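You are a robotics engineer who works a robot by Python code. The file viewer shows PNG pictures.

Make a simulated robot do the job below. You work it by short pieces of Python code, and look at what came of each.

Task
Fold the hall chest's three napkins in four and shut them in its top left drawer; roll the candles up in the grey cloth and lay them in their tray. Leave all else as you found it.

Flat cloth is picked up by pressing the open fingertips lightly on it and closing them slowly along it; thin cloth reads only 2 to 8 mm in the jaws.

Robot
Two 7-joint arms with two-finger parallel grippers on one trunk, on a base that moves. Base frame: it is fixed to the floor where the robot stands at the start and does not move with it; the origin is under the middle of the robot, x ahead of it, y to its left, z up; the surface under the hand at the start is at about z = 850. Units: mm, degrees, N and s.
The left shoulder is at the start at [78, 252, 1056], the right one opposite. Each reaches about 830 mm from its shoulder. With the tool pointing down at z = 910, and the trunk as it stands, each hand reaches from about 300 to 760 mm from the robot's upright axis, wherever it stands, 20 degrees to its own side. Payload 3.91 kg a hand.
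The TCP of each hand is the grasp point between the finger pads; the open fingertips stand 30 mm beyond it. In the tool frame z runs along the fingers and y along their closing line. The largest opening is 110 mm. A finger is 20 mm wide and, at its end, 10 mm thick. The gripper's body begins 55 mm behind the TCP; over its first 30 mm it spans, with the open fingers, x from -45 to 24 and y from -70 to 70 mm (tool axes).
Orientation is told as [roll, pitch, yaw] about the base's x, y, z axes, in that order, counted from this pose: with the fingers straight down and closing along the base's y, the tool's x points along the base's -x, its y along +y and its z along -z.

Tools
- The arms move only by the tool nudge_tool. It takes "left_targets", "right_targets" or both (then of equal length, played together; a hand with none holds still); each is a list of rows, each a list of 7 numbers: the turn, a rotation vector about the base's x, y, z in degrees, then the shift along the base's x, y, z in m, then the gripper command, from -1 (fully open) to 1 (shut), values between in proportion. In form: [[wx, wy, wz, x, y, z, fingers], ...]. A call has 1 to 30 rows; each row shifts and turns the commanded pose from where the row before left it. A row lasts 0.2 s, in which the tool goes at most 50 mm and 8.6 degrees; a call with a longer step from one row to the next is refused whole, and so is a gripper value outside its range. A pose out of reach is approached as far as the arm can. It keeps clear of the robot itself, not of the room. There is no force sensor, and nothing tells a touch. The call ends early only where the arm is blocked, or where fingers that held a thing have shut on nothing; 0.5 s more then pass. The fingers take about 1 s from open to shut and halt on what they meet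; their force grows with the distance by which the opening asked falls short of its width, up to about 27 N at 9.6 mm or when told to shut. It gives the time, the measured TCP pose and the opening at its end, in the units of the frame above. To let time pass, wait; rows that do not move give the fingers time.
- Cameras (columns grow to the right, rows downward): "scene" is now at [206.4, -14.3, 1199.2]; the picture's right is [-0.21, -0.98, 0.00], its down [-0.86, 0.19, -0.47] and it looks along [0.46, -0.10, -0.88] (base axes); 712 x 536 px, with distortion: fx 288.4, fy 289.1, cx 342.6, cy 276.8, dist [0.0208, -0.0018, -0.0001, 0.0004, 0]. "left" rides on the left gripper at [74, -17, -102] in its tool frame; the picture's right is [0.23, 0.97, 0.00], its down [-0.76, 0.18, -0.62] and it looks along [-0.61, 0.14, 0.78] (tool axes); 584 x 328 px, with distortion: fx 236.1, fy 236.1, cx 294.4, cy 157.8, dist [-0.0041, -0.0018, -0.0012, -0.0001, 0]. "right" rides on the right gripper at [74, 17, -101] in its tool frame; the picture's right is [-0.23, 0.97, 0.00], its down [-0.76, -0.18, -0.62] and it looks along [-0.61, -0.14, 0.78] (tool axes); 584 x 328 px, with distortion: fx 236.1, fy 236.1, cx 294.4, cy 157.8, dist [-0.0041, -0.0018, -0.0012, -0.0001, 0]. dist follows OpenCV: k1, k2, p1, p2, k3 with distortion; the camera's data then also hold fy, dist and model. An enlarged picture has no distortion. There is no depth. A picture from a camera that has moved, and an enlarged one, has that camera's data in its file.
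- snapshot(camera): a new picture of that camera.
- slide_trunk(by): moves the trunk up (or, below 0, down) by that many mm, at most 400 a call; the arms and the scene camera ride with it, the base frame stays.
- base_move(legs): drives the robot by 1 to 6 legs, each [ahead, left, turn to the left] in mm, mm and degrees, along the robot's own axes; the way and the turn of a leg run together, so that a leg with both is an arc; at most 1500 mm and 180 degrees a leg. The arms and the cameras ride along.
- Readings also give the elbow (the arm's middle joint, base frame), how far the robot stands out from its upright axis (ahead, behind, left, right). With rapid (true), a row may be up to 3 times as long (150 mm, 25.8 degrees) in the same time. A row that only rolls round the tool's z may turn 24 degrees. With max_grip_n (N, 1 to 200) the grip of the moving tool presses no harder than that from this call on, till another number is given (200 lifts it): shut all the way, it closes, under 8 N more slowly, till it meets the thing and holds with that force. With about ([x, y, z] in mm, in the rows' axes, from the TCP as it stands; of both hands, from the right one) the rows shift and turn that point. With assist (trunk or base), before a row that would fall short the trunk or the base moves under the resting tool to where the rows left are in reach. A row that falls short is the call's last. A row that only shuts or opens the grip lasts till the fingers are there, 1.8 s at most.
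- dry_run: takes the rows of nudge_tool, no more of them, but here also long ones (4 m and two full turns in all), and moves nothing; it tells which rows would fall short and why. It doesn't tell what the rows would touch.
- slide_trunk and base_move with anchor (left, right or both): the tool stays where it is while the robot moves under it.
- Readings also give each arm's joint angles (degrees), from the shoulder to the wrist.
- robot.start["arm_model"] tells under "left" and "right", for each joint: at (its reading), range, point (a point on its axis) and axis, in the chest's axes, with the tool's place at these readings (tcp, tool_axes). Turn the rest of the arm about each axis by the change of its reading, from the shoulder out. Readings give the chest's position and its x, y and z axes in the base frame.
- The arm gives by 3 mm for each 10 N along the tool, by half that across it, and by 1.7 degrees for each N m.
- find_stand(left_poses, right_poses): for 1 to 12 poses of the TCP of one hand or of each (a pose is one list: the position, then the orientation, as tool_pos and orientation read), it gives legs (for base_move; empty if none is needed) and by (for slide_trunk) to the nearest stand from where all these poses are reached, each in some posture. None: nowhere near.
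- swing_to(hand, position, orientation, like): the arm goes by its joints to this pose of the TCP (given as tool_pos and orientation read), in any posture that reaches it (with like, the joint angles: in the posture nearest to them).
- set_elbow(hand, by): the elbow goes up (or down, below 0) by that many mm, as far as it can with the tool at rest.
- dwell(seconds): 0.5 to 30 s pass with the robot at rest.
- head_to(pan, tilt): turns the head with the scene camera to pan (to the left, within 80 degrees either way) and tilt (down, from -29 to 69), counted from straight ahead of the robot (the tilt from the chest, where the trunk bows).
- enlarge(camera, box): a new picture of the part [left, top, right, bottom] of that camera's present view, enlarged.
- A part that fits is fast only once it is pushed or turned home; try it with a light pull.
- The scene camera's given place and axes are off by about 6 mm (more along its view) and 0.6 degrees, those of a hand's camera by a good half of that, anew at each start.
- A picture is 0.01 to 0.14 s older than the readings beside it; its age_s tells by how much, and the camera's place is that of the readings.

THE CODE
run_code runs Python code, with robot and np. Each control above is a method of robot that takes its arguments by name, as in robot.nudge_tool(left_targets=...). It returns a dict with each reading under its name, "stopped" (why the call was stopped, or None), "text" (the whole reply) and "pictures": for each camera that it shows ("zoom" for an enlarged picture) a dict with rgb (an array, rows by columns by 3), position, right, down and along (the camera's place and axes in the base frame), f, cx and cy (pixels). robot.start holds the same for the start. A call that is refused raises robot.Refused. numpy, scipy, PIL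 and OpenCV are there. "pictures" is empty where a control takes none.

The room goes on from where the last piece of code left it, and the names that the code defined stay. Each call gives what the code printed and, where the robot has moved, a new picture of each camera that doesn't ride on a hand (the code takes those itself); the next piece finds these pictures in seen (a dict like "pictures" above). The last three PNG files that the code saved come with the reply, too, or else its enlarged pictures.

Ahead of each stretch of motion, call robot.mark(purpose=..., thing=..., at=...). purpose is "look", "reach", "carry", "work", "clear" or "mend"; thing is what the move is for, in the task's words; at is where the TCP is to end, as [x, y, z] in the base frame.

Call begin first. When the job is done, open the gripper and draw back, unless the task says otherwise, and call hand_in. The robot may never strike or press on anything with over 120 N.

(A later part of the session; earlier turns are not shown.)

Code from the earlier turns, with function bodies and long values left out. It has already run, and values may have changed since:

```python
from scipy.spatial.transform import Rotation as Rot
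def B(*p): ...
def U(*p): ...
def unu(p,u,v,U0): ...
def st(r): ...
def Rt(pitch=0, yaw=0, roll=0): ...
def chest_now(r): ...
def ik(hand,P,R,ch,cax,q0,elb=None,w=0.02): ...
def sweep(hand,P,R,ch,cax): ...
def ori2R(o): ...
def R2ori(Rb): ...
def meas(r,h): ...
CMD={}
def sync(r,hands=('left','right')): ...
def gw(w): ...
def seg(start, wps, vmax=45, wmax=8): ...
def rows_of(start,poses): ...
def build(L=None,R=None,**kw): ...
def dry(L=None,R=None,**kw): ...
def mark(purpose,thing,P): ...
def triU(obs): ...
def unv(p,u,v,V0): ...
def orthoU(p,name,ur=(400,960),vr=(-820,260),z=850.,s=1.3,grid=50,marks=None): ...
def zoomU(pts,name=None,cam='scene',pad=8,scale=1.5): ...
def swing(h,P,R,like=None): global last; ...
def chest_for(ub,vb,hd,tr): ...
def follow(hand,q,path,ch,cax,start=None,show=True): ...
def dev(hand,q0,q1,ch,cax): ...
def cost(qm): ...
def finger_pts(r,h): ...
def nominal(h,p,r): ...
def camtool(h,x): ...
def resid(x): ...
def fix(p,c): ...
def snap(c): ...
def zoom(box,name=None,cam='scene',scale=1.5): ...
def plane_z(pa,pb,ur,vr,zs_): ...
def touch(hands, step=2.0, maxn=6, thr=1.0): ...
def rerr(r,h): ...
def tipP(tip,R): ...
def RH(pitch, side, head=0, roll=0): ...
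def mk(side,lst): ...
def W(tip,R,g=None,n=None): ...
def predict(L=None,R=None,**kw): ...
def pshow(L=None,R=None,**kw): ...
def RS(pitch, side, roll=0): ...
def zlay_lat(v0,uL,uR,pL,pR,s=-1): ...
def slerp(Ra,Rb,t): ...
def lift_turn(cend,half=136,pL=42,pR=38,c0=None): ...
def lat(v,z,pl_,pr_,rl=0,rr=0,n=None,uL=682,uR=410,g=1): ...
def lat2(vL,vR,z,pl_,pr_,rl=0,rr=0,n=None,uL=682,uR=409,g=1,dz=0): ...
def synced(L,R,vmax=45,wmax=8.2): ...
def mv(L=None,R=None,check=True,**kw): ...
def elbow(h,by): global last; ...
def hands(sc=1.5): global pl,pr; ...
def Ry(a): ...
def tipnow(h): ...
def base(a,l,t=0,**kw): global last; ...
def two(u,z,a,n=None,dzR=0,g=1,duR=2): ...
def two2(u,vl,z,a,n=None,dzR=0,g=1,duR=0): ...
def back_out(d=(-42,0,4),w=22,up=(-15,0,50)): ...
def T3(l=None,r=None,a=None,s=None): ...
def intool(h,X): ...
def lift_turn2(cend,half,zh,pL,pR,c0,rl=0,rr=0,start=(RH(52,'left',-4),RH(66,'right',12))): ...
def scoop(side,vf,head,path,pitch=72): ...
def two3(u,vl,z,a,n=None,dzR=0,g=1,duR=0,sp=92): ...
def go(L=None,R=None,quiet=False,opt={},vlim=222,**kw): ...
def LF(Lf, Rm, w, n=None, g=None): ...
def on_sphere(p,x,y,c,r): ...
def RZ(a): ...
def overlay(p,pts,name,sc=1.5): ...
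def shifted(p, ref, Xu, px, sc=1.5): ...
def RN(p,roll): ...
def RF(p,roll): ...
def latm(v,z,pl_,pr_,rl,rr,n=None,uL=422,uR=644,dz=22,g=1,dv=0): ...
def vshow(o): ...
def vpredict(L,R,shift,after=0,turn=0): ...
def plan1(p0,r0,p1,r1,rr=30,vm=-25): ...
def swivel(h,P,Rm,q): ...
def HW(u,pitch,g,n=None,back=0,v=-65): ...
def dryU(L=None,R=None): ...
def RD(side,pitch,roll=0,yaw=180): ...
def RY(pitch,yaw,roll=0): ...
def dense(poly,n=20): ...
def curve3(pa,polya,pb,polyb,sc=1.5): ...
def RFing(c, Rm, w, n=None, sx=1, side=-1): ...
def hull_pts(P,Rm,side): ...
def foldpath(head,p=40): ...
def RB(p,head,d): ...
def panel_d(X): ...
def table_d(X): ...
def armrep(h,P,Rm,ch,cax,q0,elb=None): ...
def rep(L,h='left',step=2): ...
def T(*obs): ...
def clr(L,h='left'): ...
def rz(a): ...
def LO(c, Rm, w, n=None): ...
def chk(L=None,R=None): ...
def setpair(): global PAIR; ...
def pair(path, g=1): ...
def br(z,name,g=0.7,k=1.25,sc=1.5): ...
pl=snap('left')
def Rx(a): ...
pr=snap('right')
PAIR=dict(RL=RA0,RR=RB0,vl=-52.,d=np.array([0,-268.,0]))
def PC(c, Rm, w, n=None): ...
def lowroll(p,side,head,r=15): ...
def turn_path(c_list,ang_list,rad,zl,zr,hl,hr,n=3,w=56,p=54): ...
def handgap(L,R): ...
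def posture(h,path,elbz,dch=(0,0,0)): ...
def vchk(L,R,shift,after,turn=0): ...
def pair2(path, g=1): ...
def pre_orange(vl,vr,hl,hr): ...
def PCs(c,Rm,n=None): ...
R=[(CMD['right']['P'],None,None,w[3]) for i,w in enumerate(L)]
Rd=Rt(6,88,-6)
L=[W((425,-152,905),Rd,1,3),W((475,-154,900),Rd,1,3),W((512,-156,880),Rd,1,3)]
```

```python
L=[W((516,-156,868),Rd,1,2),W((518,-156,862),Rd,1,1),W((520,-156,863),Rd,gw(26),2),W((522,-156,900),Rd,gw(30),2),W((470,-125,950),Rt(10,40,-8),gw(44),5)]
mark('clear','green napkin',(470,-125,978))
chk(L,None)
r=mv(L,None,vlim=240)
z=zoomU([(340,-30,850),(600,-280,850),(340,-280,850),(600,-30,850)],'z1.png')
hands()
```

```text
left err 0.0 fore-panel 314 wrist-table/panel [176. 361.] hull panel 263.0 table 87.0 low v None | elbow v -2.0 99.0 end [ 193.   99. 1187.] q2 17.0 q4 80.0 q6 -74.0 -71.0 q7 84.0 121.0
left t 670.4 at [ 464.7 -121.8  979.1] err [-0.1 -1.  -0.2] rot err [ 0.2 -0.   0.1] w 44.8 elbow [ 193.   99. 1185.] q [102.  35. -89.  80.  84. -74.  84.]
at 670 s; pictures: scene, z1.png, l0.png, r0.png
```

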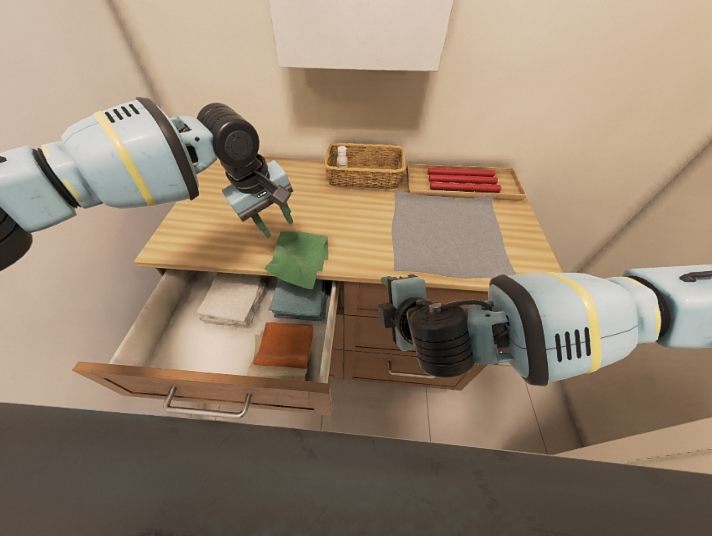

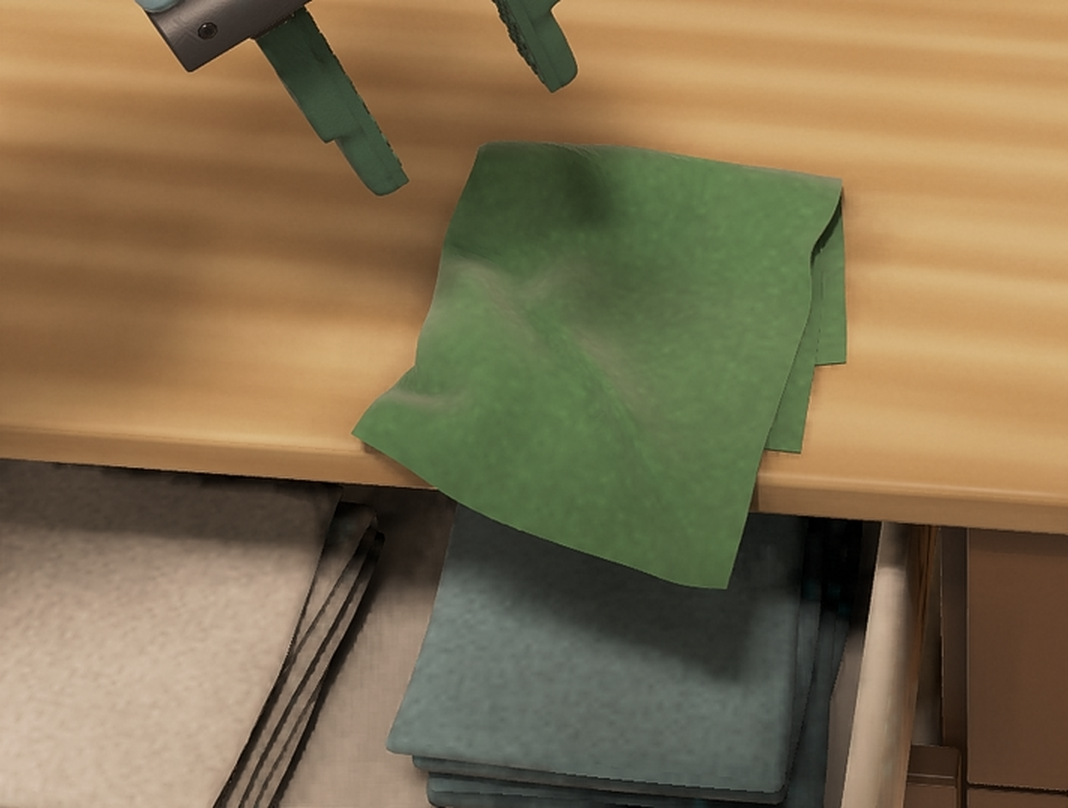

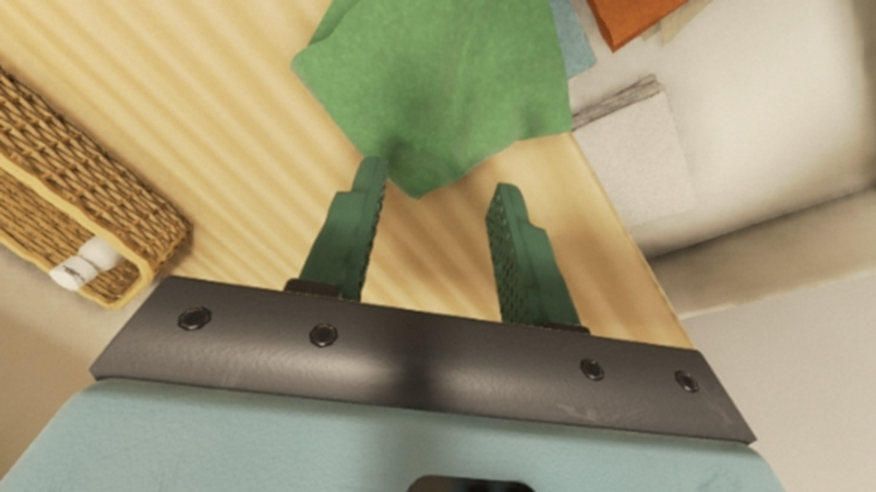

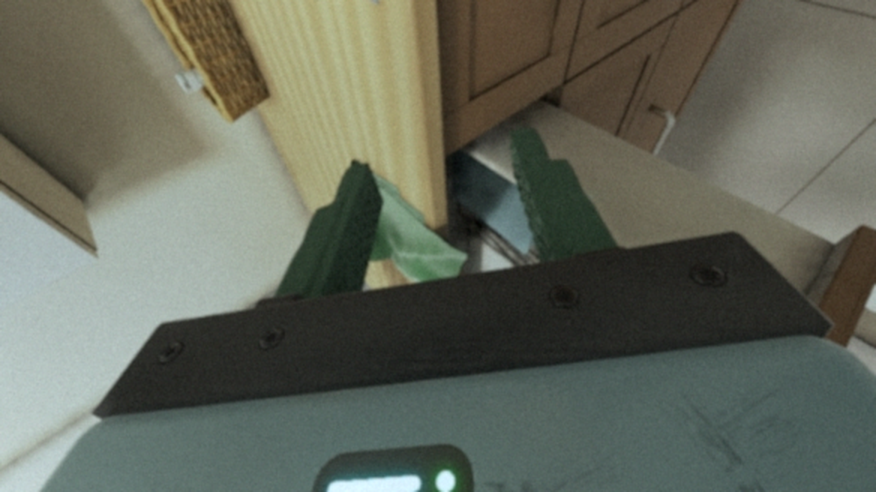

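```python
L=[W((415,-95,945),Rt(25,-25,-10),gw(50),5),W((372,-85,900),RH(52,'left',-18),gw(56),6),W((362,-82,862),RH(70,'left',-18),gw(56),3)]
R=[W((350,-330,890),RH(56,'right',17),gw(56),5),W((346,-250,868),RH(66,'right',18),gw(56),6),W((342,-226,856),RH(70,'right',18),gw(56),3)]
chk(L,R); print(handgap(L,R).min())
mark('reach','green napkin',(390,-150,864))
r=mv(L,R,vlim=240)
z=zoomU([(340,-30,850),(600,-280,850),(340,-280,850),(600,-30,850)],'z1.png')
hands()
```

```text
left err 0.0 fore-panel 140 wrist-table/panel [222.  95.] hull panel 20.0 table 154.0 low v None | elbow v 109.0 216.0 end [  55.  212. 1111.] q2 37.0 q4 124.0 q6 -73.0 -44.0 q7 -4.0 79.0
right err 0.0 fore-panel 136 wrist-table/panel [238.  88.] hull panel 8.0 table 165.0 low v None | elbow v -709.0 -568.0 end [ 201. -568. 1054.] q2 4.0 q4 121.0 q6 -82.0 -73.0 q7 8.0 19.0
95.0
left t 675.5 at [335.1 -74.7 873.2] err [-0.1 -1.4  0.9] rot err [0.2 0.3 0.1] w 57.0 elbow [  54.  212. 1110.] q [  76.   62. -108.  118.  -39.  -47.   23.]
right t 675.5 at [ 315.6 -235.1  867.9] err [ 0.4 -0.3  1.6] rot err [-0.3 -0.1 -0.2] w 55.6 elbow [ 200. -568. 1053.] q [  81.    4. -115.   98.  -14.  -82.   18.]
at 675 s; pictures: scene, z1.png, l0.png, r0.png
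```

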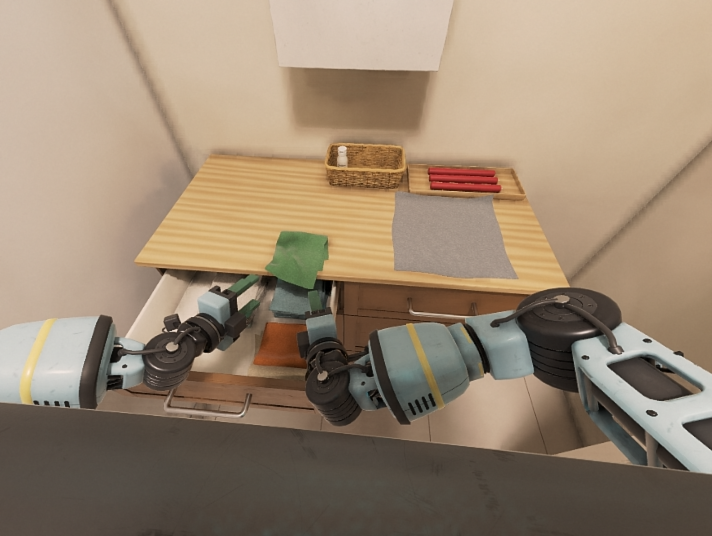

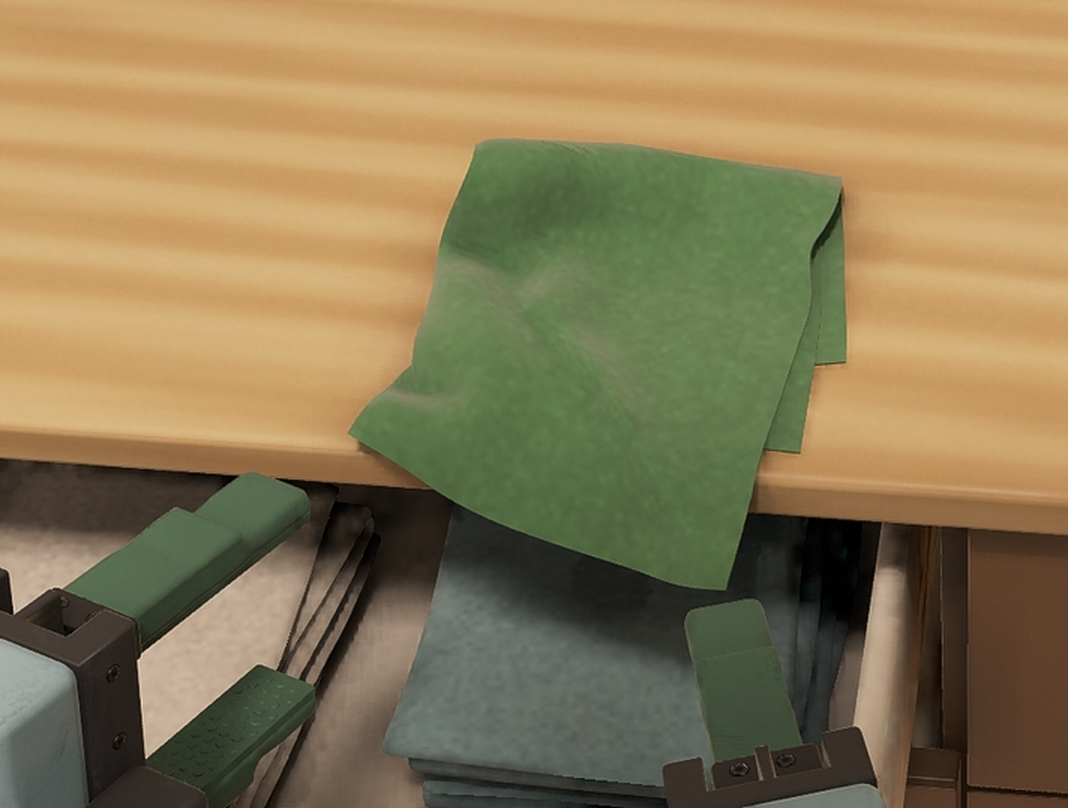

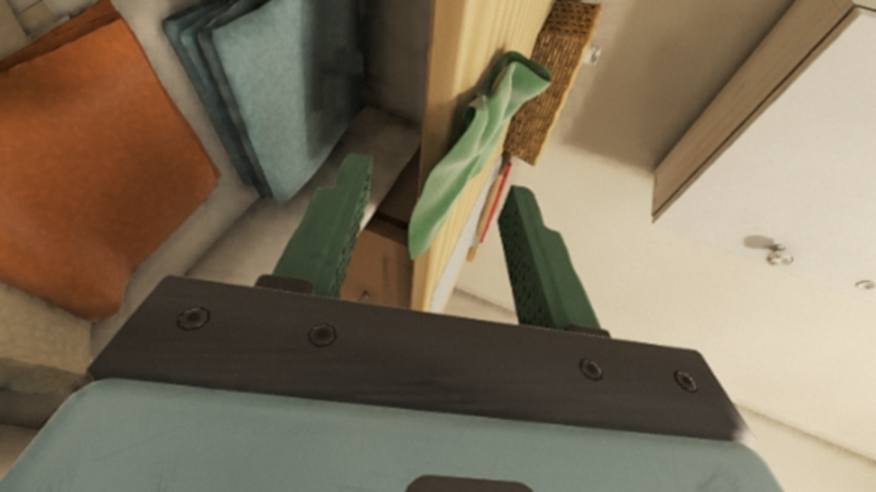

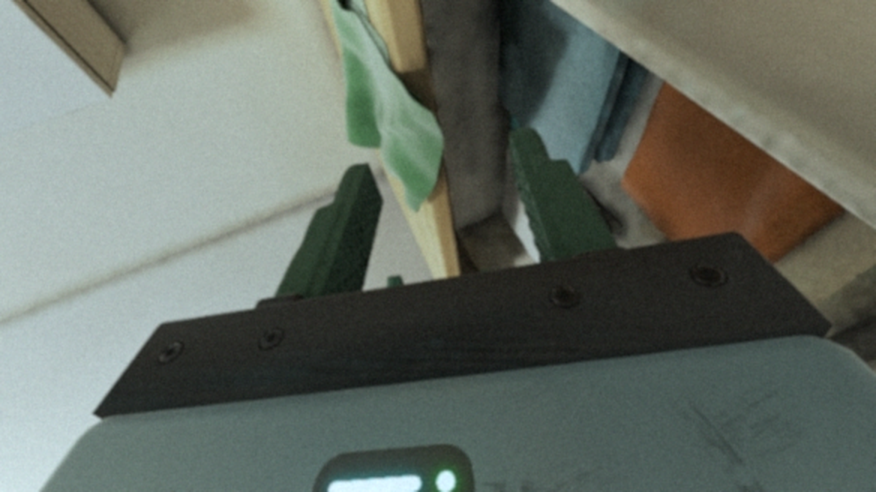

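```python
zl=zoom([255,20,385,185],'zl.png','left'); zr=zoom([205,0,310,145],'zr.png','right')
o=orthoU(snap('scene'),'o.png',(340,600),(-290,-10),z=852,s=3,grid=25)
```

```text
at 675 s; pictures: zl.png, zr.png, o.png
```

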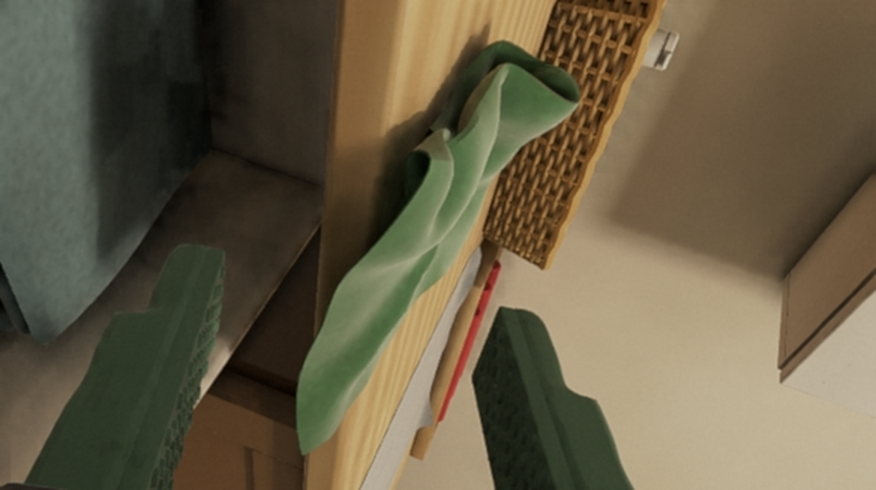

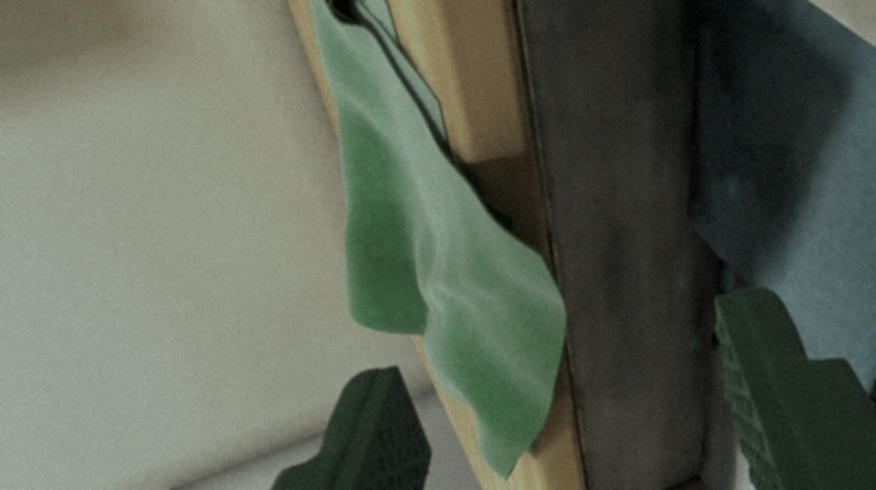

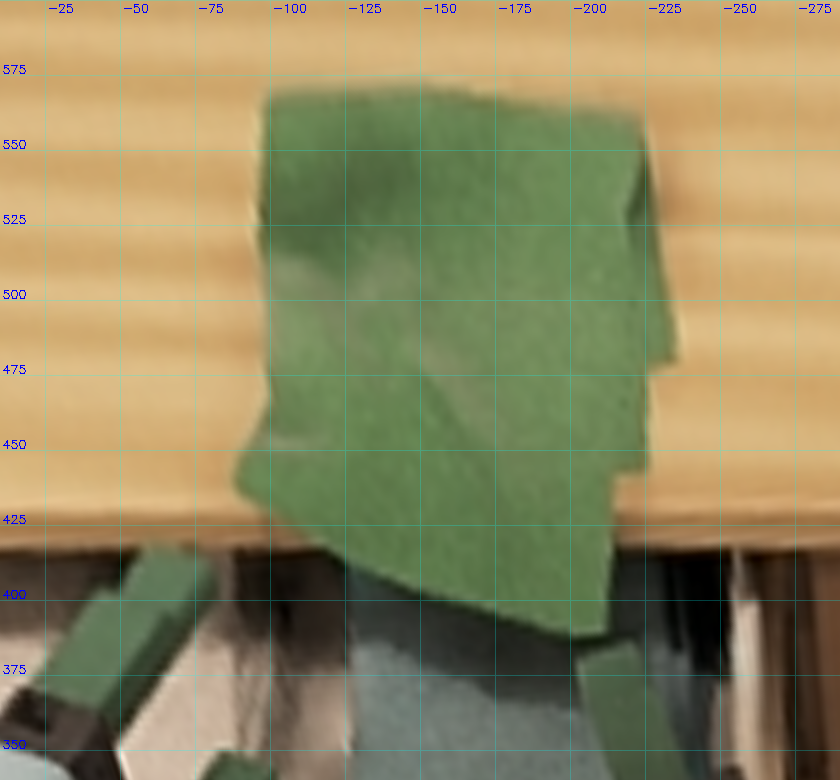

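```python
Rm=RH(55,'left',-18)
L=[LO((415,-100,885),Rm,56,3),LO((440,-106,872),Rm,56,2),LO((440,-106,853),Rm,56,2)]
chk(L,None)
mark('work','green napkin',(405,-98,895))
r=mv(L,None,vlim=240)
touch(['left'],1.5,5,thr=0.7)
P=CMD['left']['P'].copy()
r=mv([(P+[-15,0,0],None,None,3),(P+[-22,0,3],None,None,1),(P+[-24,0,20],None,None,2),W((372,-92,880),RH(68,'left',-18),gw(56),3)],None,vlim=240)
z=zoomU([(340,-30,850),(600,-280,850),(340,-280,850),(600,-30,850)],'z1.png')
hands()
```

```text
left err 0.0 fore-panel 171 wrist-table/panel [159. 132.] hull panel 58.0 table 68.0 low v None | elbow v 166.0 207.0 end [ 137.  166. 1159.] q2 49.0 q4 118.0 q6 -44.0 -38.0 q7 -1.0 15.0
left t 677.4 at [ 435.9 -105.9  900.2] err [-0.3 -1.1  0.5] rot err [ 0.1  0.2 -0. ] w 57.0 elbow [ 134.  167. 1155.] q [  95.   50. -111.  106.    7.  -38.   -1.]
left cmd 898.2 z 898.7 lag 0.0
left cmd 896.7 z 897.5 lag 0.3
left cmd 895.2 z 897.2 lag 1.5
left t 681.3 at [344.8 -83.4 892.2] err [-0.8 -0.   1. ] rot err [ 0.1 -0.1  0.1] w 57.0 elbow [  63.  211. 1119.] q [  79.   62. -108.  120.  -31.  -47.   17.]
at 681 s; pictures: scene, z1.png, l0.png, r0.png
```

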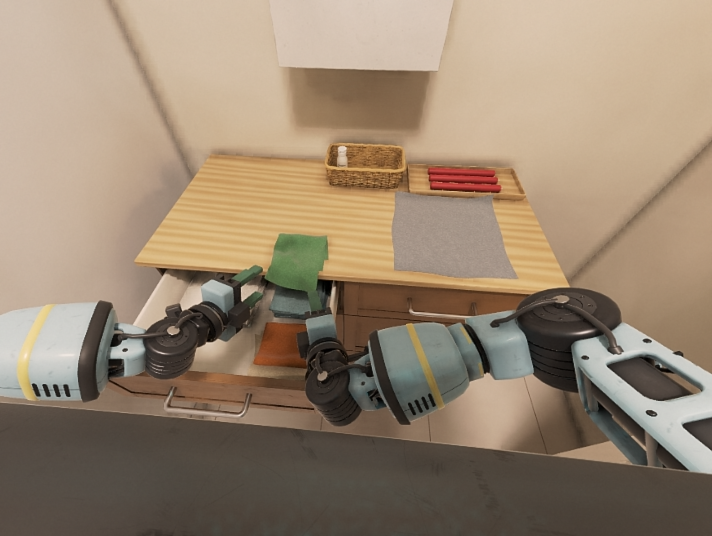

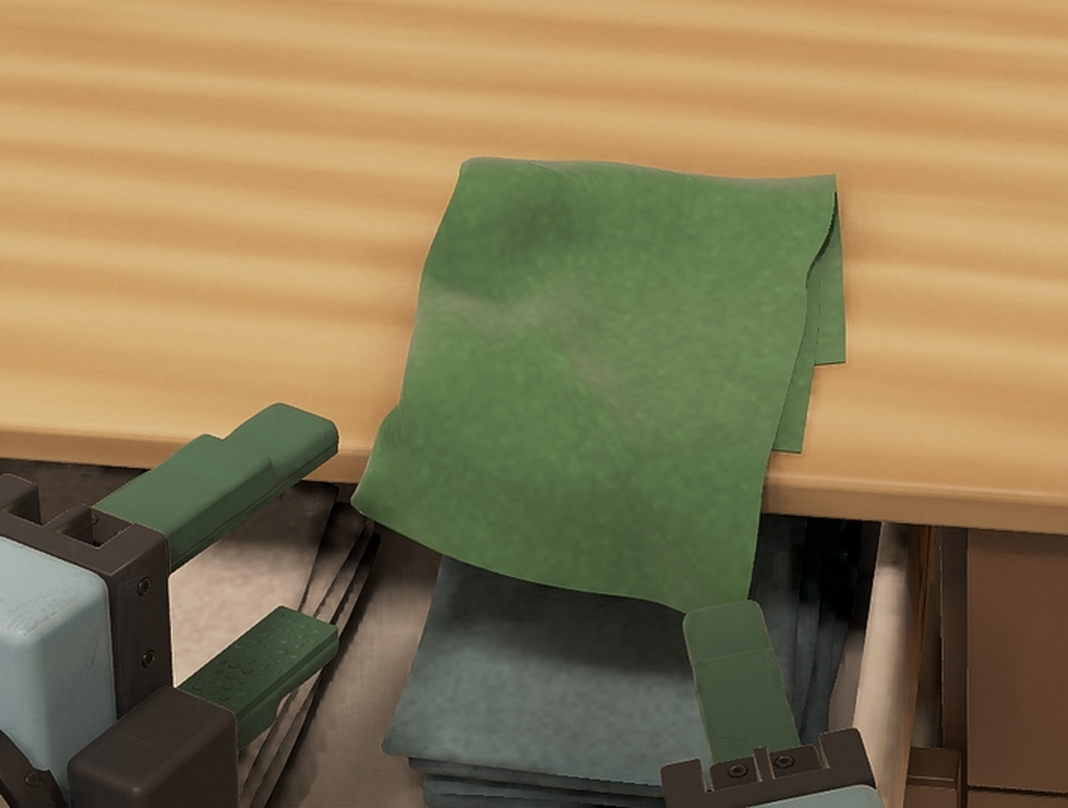

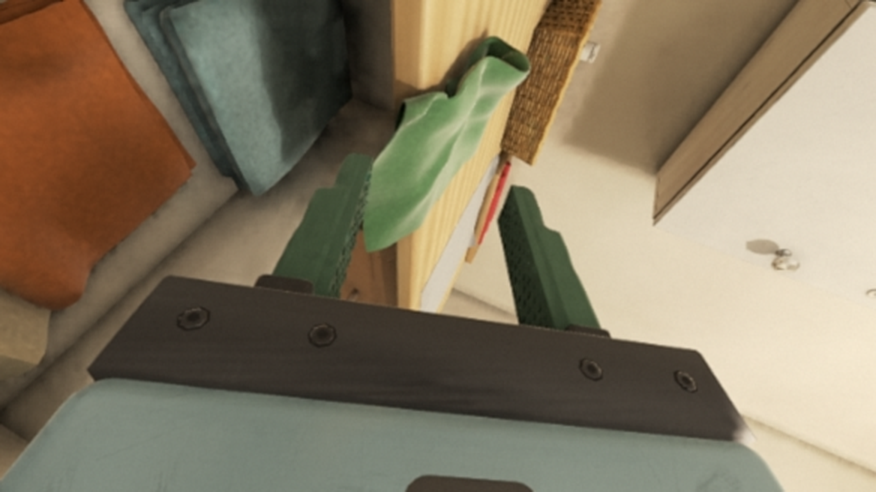

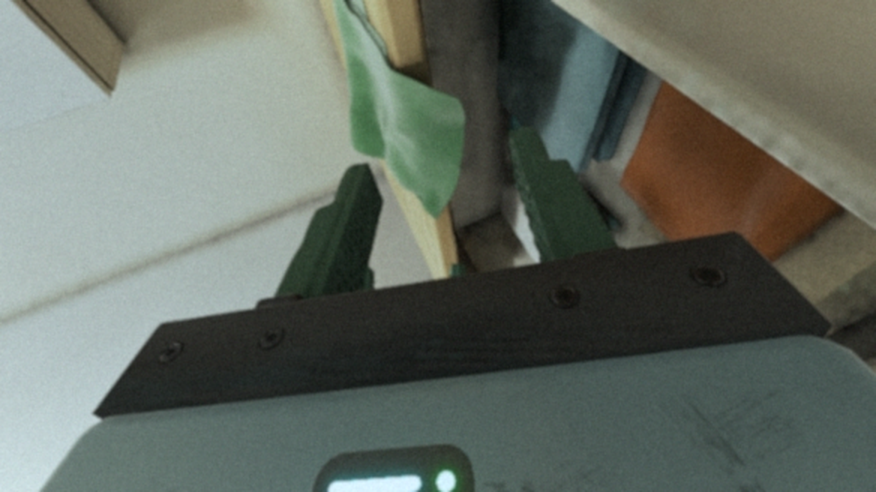

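```python
print('c4',T((pl,366,251),(pr,461,99)))
print('tube',T((pr,436,217),(z,352,500)),T((pl,404,99),(z,352,500)),T((pl,404,99),(pr,436,217)))
zr=zoom([225,10,330,155],'zr.png','right'); zl=zoom([230,20,360,180],'zl.png','left')
```

```text
c4 (array([ 394. , -214.9,  823.4]), array([2.4, 2.4]))
tube (array([418.3, -93.9, 844.9]), array([2.8, 2.8])) (array([418.3, -91.2, 839.6]), array([0.9, 0.9])) (array([420.4, -93.1, 842. ]), array([3.9, 3.9]))
at 681 s; pictures: zr.png, zl.png
```

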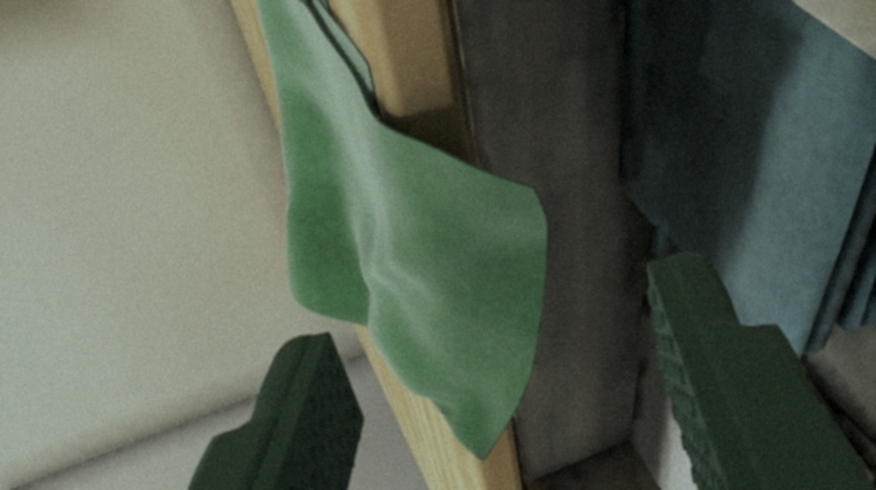

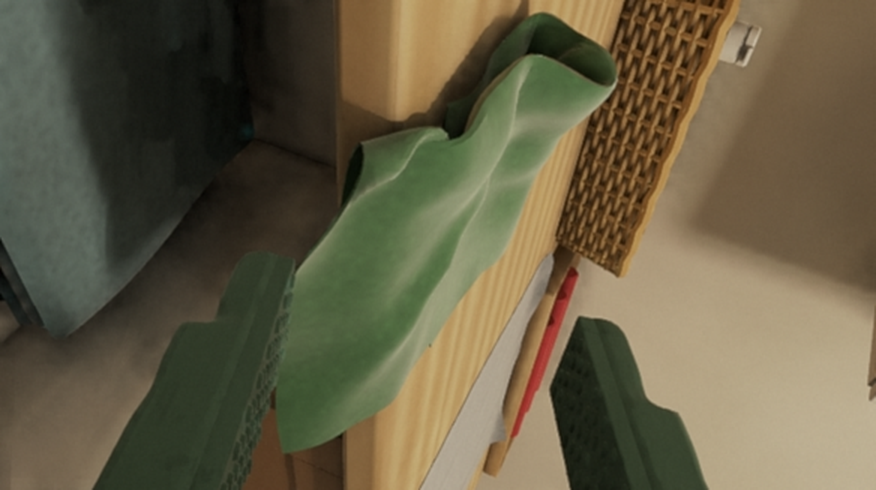

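```python
PL=[(388,850,64,2),(423,843,64,3),(420,848,40,2),(418,853,18,2),(420,855,0,2),(420,855,0,1)]
PR=[(385,842,70,2),(419,843,70,3),(412,851,44,2),(405,856,18,2),(403,855,0,2),(403,855,0,1)]
L=scoop('left',-111,-18,PL); R=scoop('right',-196,18,PR)
chk(L,R); print(handgap(L,R).min())
mark('reach','green napkin',(385,-150,864))
r=mv(L,R,vlim=240)
zl=zoom([230,20,360,180],'zl.png','left'); zr=zoom([225,10,330,155],'zr.png','right')
z=zoomU([(340,-30,850),(600,-280,850),(340,-280,850),(600,-30,850)],'z1.png')
```

```text
left err 0.0 fore-panel 112 wrist-table/panel [158.  85.] hull panel 37.0 table 93.0 low v None | elbow v 172.0 201.0 end [  95.  177. 1090.] q2 51.0 q4 116.0 q6 -48.0 -45.0 q7 21.0 26.0
right err 0.0 fore-panel 110 wrist-table/panel [162.  77.] hull panel 17.0 table 97.0 low v None | elbow v -557.0 -530.0 end [ 202. -540. 1059.] q2 -2.0 q4 92.0 q6 -78.0 -68.0 q7 20.0 21.0
29.0
left t 684.0 at [ 392.6 -105.9  864.5] err [-0.3 -0.5  0.2] rot err [-0.1 -0.1  0.1] w 2.1 elbow [  92.  177. 1087.] q [  75.   52. -104.  107.  -37.  -45.   24.]
right t 684.0 at [ 376.8 -206.6  864.6] err [0.9 0.5 0.3] rot err [ 0.1  0.  -0.2] w 1.8 elbow [ 201. -541. 1057.] q [  82.   -1. -113.   83.  -13.  -71.   19.]
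at 684 s; pictures: scene, zl.png, zr.png, z1.png
```

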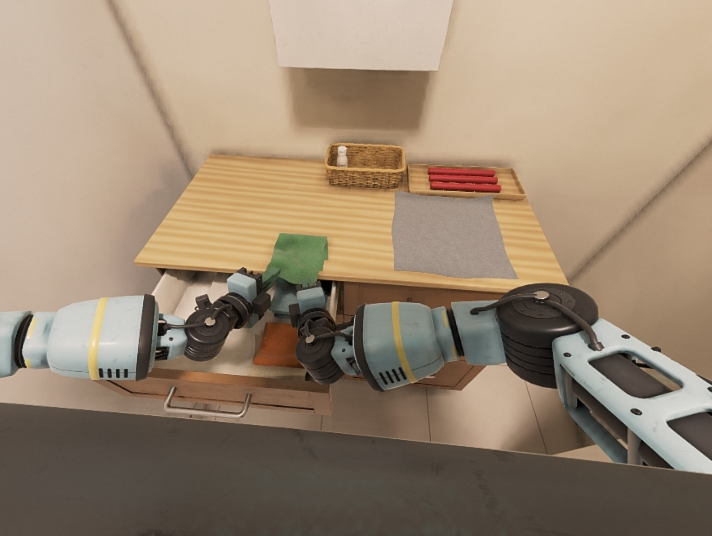

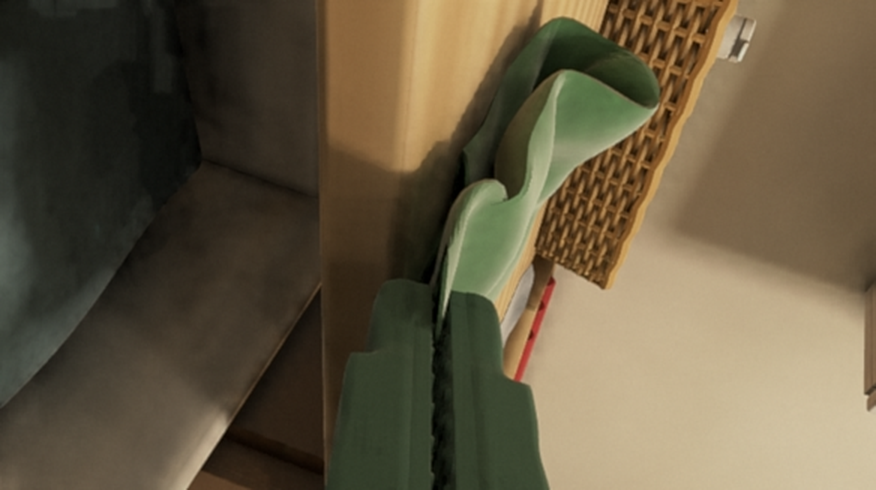

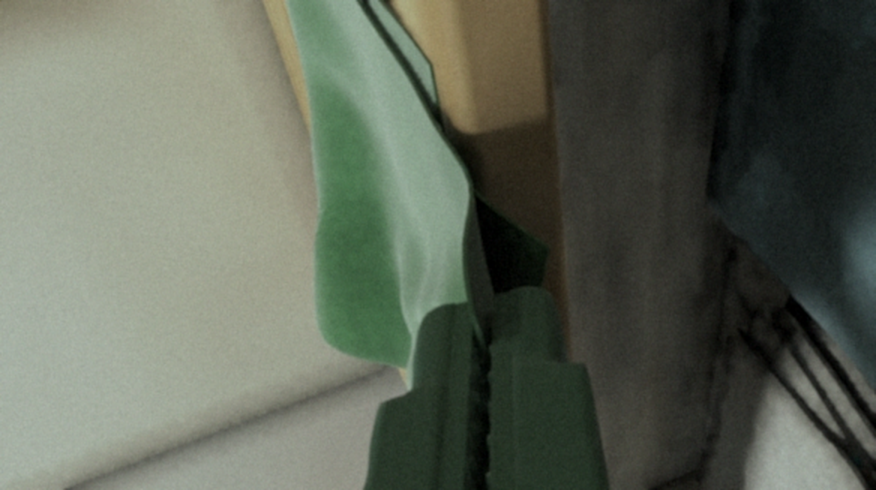

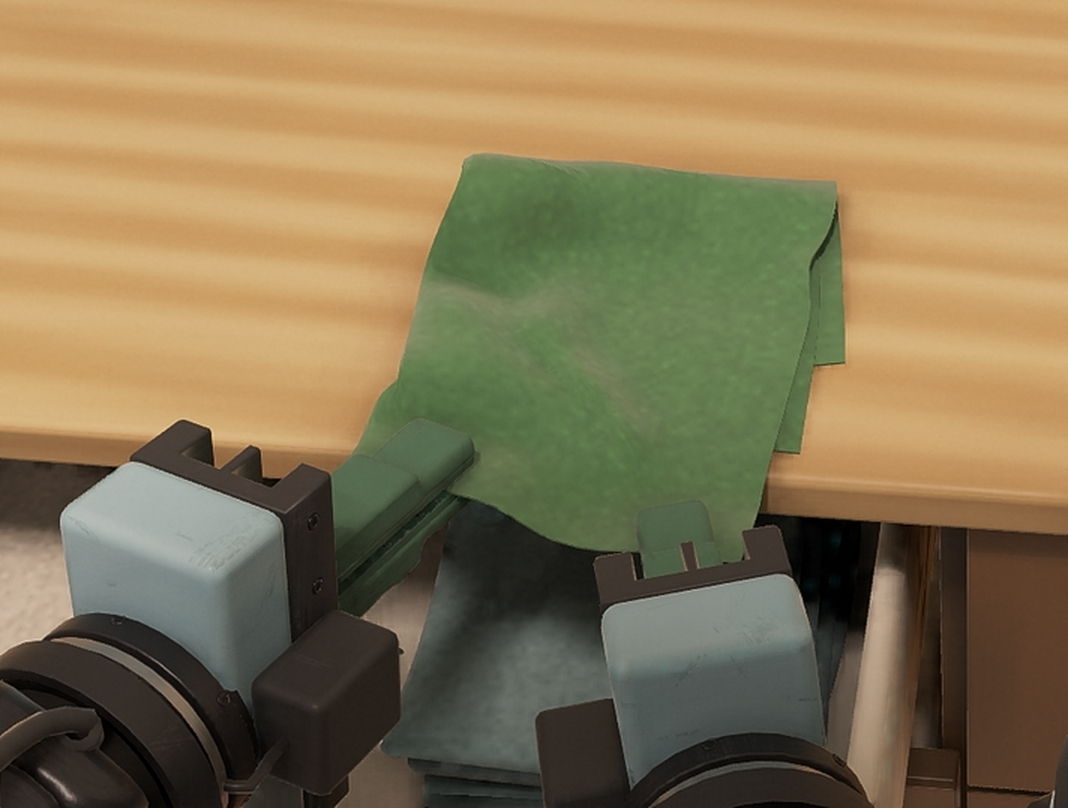

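```python
setpair(); print(PAIR['vl'],PAIR['d']); d0=PAIR['d'].copy()
def pair3(path,d_list):
    L=[];R=[]
    for p,d in zip(path,d_list):
        PAIR['d']=np.array(d,float); l,r_=pair2([p]); L+=l;R+=r_
    return L,R
path=[(440,915,18,18,0,3),(445,985,40,40,-5,4),(410,1030,56,56,-30,4),(360,1030,62,62,-80,4)]
L,R=pair3(path,[(-10,-87,0),(-3,-87.5,0),(2,-87.5,0),(2,-87.5,0)])
chk(L,R); print(handgap(L,R).min())
mark('work','green napkin',(355,-240,1058))
r=mv(L,R,vlim=240)
hands()
z=zoomU([(300,-120,1040),(430,-350,1040),(300,-350,760),(430,-120,760)],'z1.png')
```

```text
-114.24919696232907 [-17.         -84.02524091   0.        ]
left err 0.0 fore-panel 162 wrist-table/panel [169. 143.] hull panel 87.0 table 92.0 low v None | elbow v 120.0 185.0 end [ 162.  120. 1313.] q2 39.0 q4 113.0 q6 -55.0 -34.0 q7 -45.0 17.0
right err 0.0 fore-panel 160 wrist-table/panel [181. 136.] hull panel 75.0 table 104.0 low v None | elbow v -638.0 -551.0 end [ 235. -638. 1192.] q2 1.0 q4 95.0 q6 -80.0 -64.0 q7 -24.0 15.0
37.0
left t 687.5 at [ 354.  -187.1 1058.5] err [-1.5 -1.7  0.2] rot err [-0.1  0.  -0.3] w 2.1 elbow [ 162.  121. 1308.] q [ 130.   39. -115.  108.  104.  -56.  -35.]
right t 687.5 at [ 356.2 -290.6 1056.7] err [-0.2 -0.1  0.2] rot err [-0.1 -0.3 -0.1] w 1.8 elbow [ 235. -639. 1202.] q [104.  17. -83.  95.  82. -78. -19.]
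at 690 s; pictures: scene, l0.png, r0.png, z1.png
```

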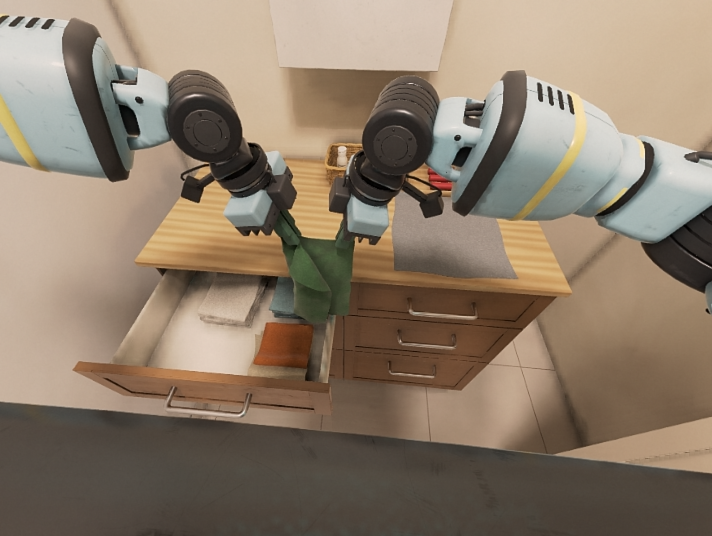

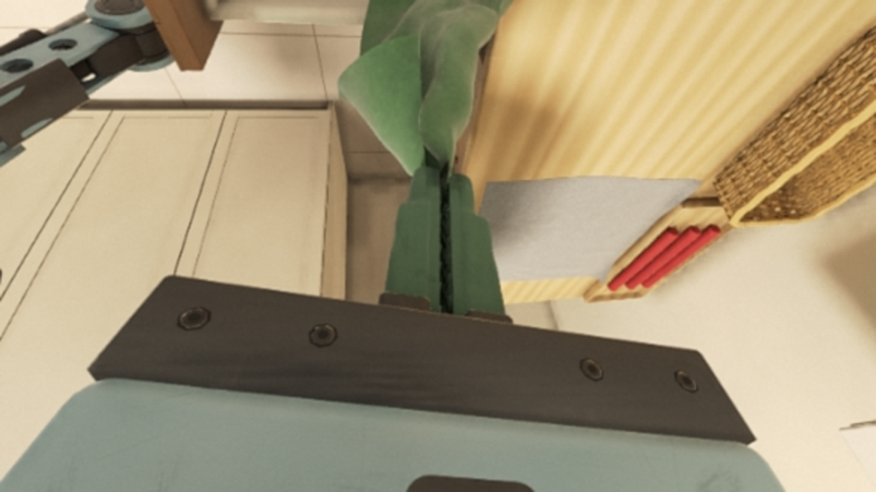

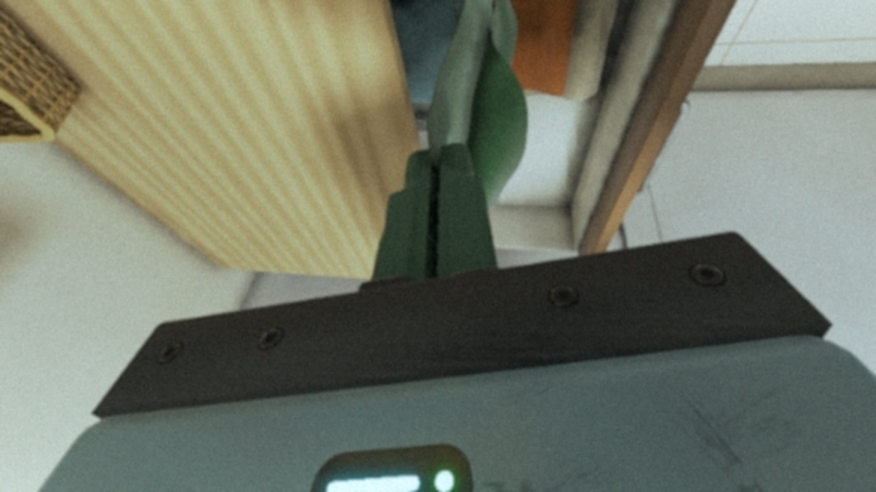

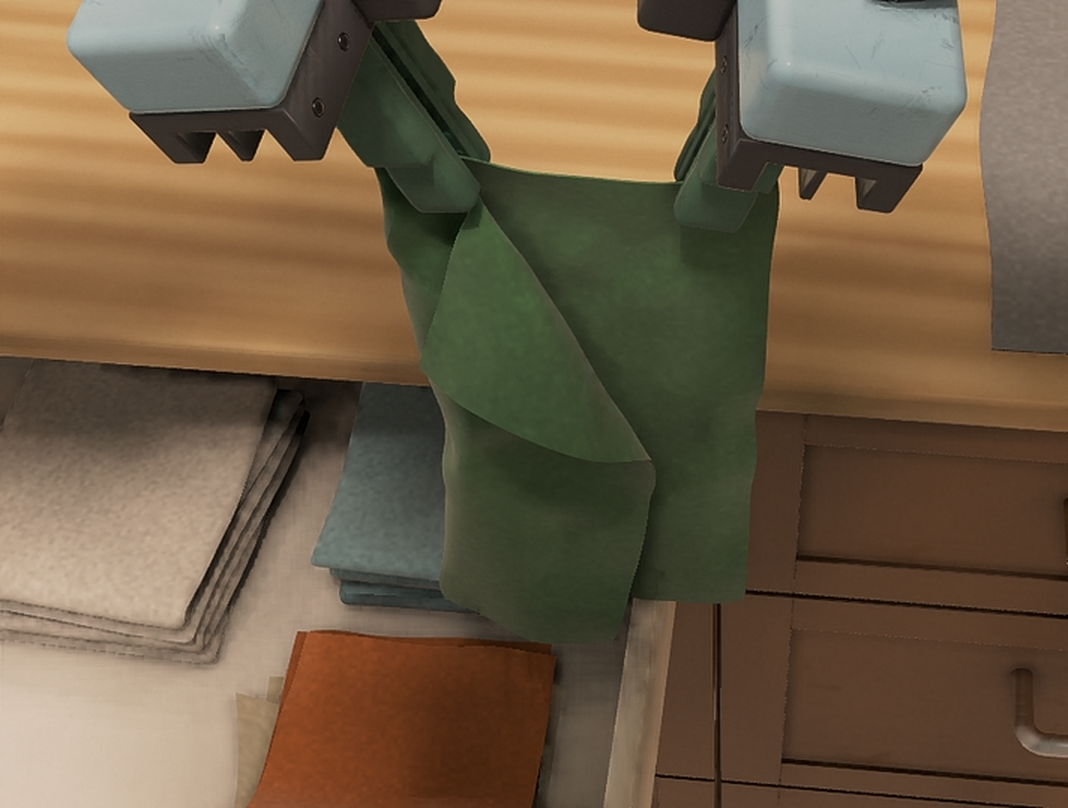

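```python
L,R=pair2([(345,1085,64,64,-120,4)])
PLn=L[0][0]; RLn=L[0][1]
L+=[(PLn,RLn,gw(40),2),(PLn+[0,25,25],RLn,gw(50),2),W((340,-120,1075),Rt(6,-90,-34),gw(70),4)]
R+=[(R[0][0],R[0][1],1,2),(R[0][0],R[0][1],1,2),(R[0][0],R[0][1],1,4)]
chk(L,R); print(handgap(L,R).min())
mark('mend','green napkin',(340,-250,900))
r=mv(L,R,vlim=240)
hands()
z=zoomU([(280,-180,1100),(430,-450,1100),(280,-450,740),(430,-180,740)],'z1.png')
```

```text
left err 0.0 fore-panel 438 wrist-table/panel [363. 397.] hull panel 290.0 table 281.0 low v None | elbow v 96.0 205.0 end [  88.  205. 1272.] q2 34.0 q4 109.0 q6 -65.0 -57.0 q7 -52.0 -31.0
right err 0.0 fore-panel 450 wrist-table/panel [361. 401.] hull panel 296.0 table 280.0 low v None | elbow v -673.0 -648.0 end [ 226. -673. 1227.] q2 18.0 q4 100.0 q6 -84.0 -79.0 q7 -19.0 -19.0
38.0
left t 693.7 at [ 336.9 -103.2 1099.9] err [-0.5  0.   0.2] rot err [-0.2  0.  -0.1] w 70.0 elbow [  87.  205. 1271.] q [ 128.   60. -109.  109.  122.  -59.  -52.]
right t 693.7 at [ 343.4 -330.3 1112.5] err [1.1 0.3 0.8] rot err [-0.1 -0.1 -0. ] w 1.8 elbow [ 226. -673. 1228.] q [109.  23. -78. 100.  90. -84. -19.]
at 695 s; pictures: scene, l0.png, r0.png, z1.png
```

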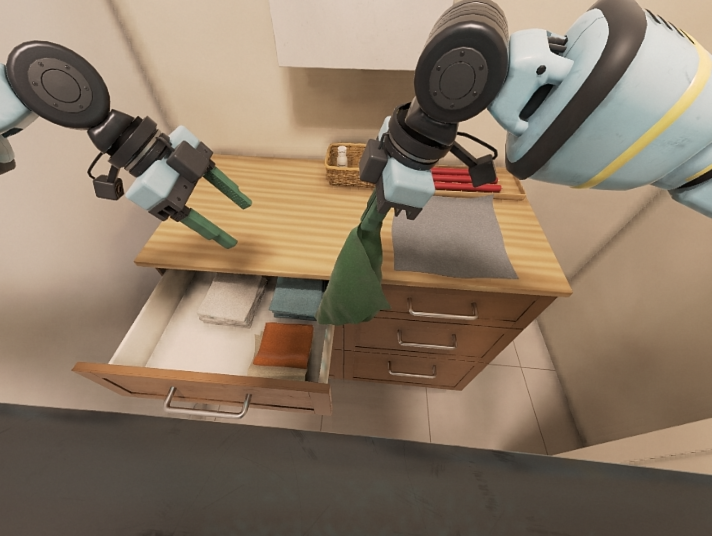

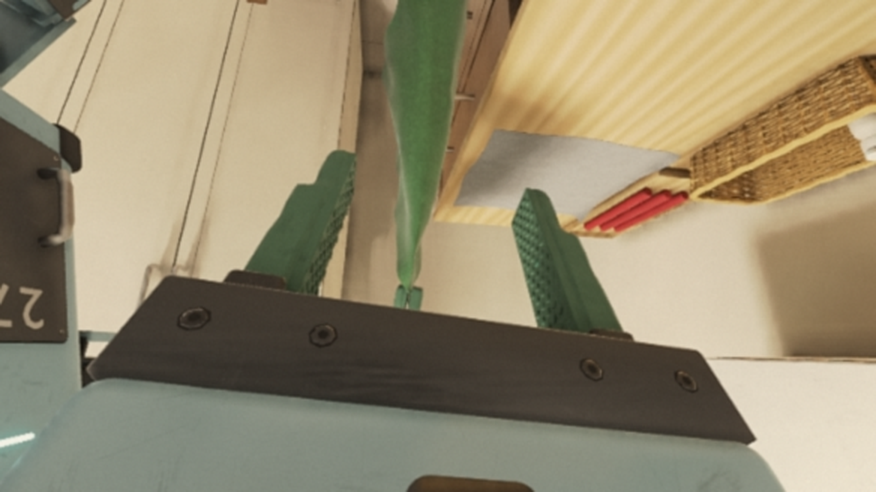

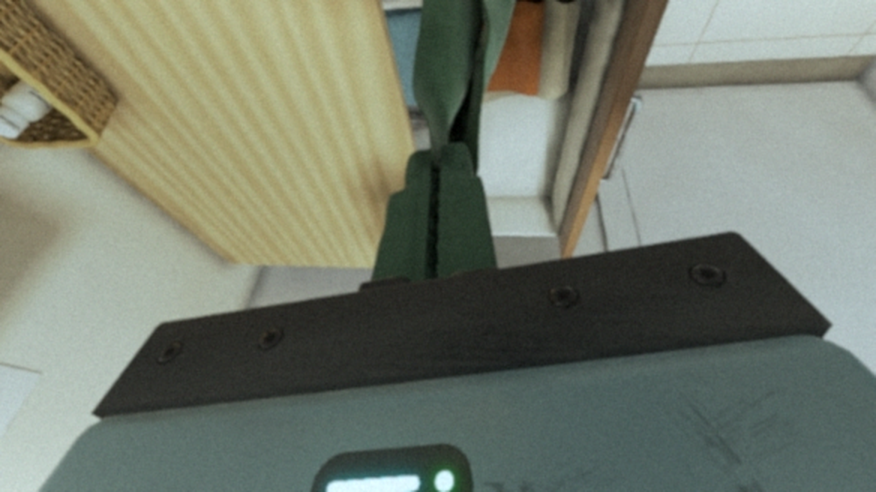

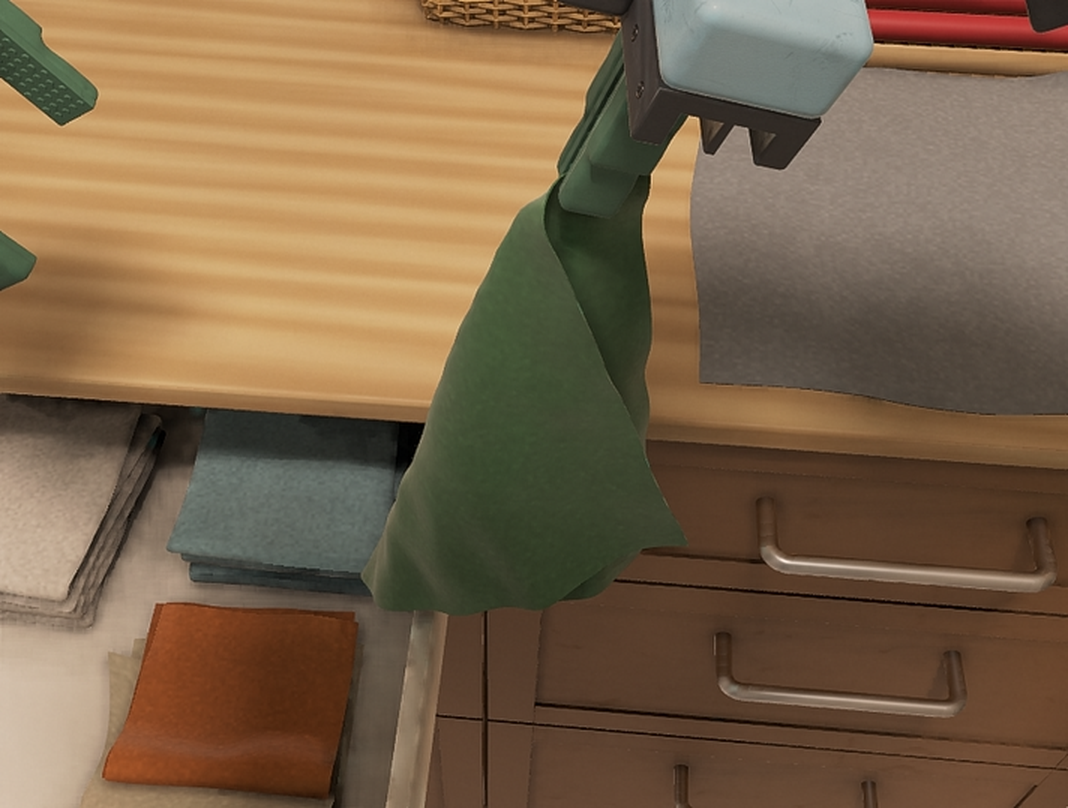

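```python
RZd=lambda a: Rot.from_euler('z',a,degrees=True).as_matrix()
RR1=CMD['right']['R'].copy(); print(tipnow('right'))
print([unu(z,686/1.5,544/1.5,uu).round() for uu in (315,330,345)])
def Lgrab(head,p): return RZd(head)@Rt(p,0,0)
R=[W((358,-355,1110),RZd(-45)@RR1,1,6),W((370,-390,1132),RZd(-90)@RR1,1,6),W((380,-420,1148),RZd(-135)@RR1,1,6)]
L=[W((340,-170,1050),slerp(CMD['left']['R'],Lgrab(-45,50),0.33),gw(60),6),W((325,-240,1005),slerp(CMD['left']['R'],Lgrab(-45,50),0.67),gw(50),6),W((300,-322,965),Lgrab(-45,50),gw(44),6)]
chk(L,R); print(handgap(L,R).min()); print(dryU(L,R)); rep(L,'left',3); rep(R,'right',3)
```

```text
[ 345.87674229 -321.74919696 1083.20241191]
[array([ 315., -379.,  910.]), array([ 330., -382.,  886.]), array([ 345., -385.,  863.])]
left err 0.0 fore-panel 288 wrist-table/panel [309. 246.] hull panel 148.0 table 201.0 low v None | elbow v 102.0 205.0 end [ 187.  102. 1153.] q2 36.0 q4 131.0 q6 -57.0 -31.0 q7 -49.0 69.0
right err 0.0 fore-panel 496 wrist-table/panel [408. 446.] hull panel 344.0 table 324.0 low v None | elbow v -679.0 -631.0 end [ 224. -631. 1303.] q2 15.0 q4 104.0 q6 -112.0 -84.0 q7 -11.0 105.0
128.0
every row is in reach
[[  89  205 1271  128   60 -109  110  120  -56  -49]
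 [  93  202 1270  128   59 -112  115  114  -47  -36]
 [ 102  195 1272  128   57 -115  120  103  -37  -19]
 [ 122  180 1266  125   53 -117  125   79  -31   11]
 [ 146  163 1227  113   49 -109  129   53  -37   40]
 [ 172  131 1182  103   42 -103  131   35  -48   59]] [  97.   36. -101.  130.   26.  -57.   69.] err 0.0
hull 148.0 201.0 tip-table 171.0
[[ 225 -676 1232  110   23  -79  101   89  -84  -11]
 [ 223 -679 1248  113   24  -80  103   85  -87   13]
 [ 223 -674 1263  116   23  -81  103   83  -92   36]
 [ 223 -664 1276  118   21  -82  101   83  -99   57]
 [ 224 -652 1286  120   19  -83   96   85 -105   76]
 [ 226 -639 1293  121   17  -84   89   87 -110   94]] [ 123.   15.  -87.   84.   91. -112.  105.] err 0.0
hull 344.0 324.0 tip-table 251.0
at 695 s; pictures: scene
```

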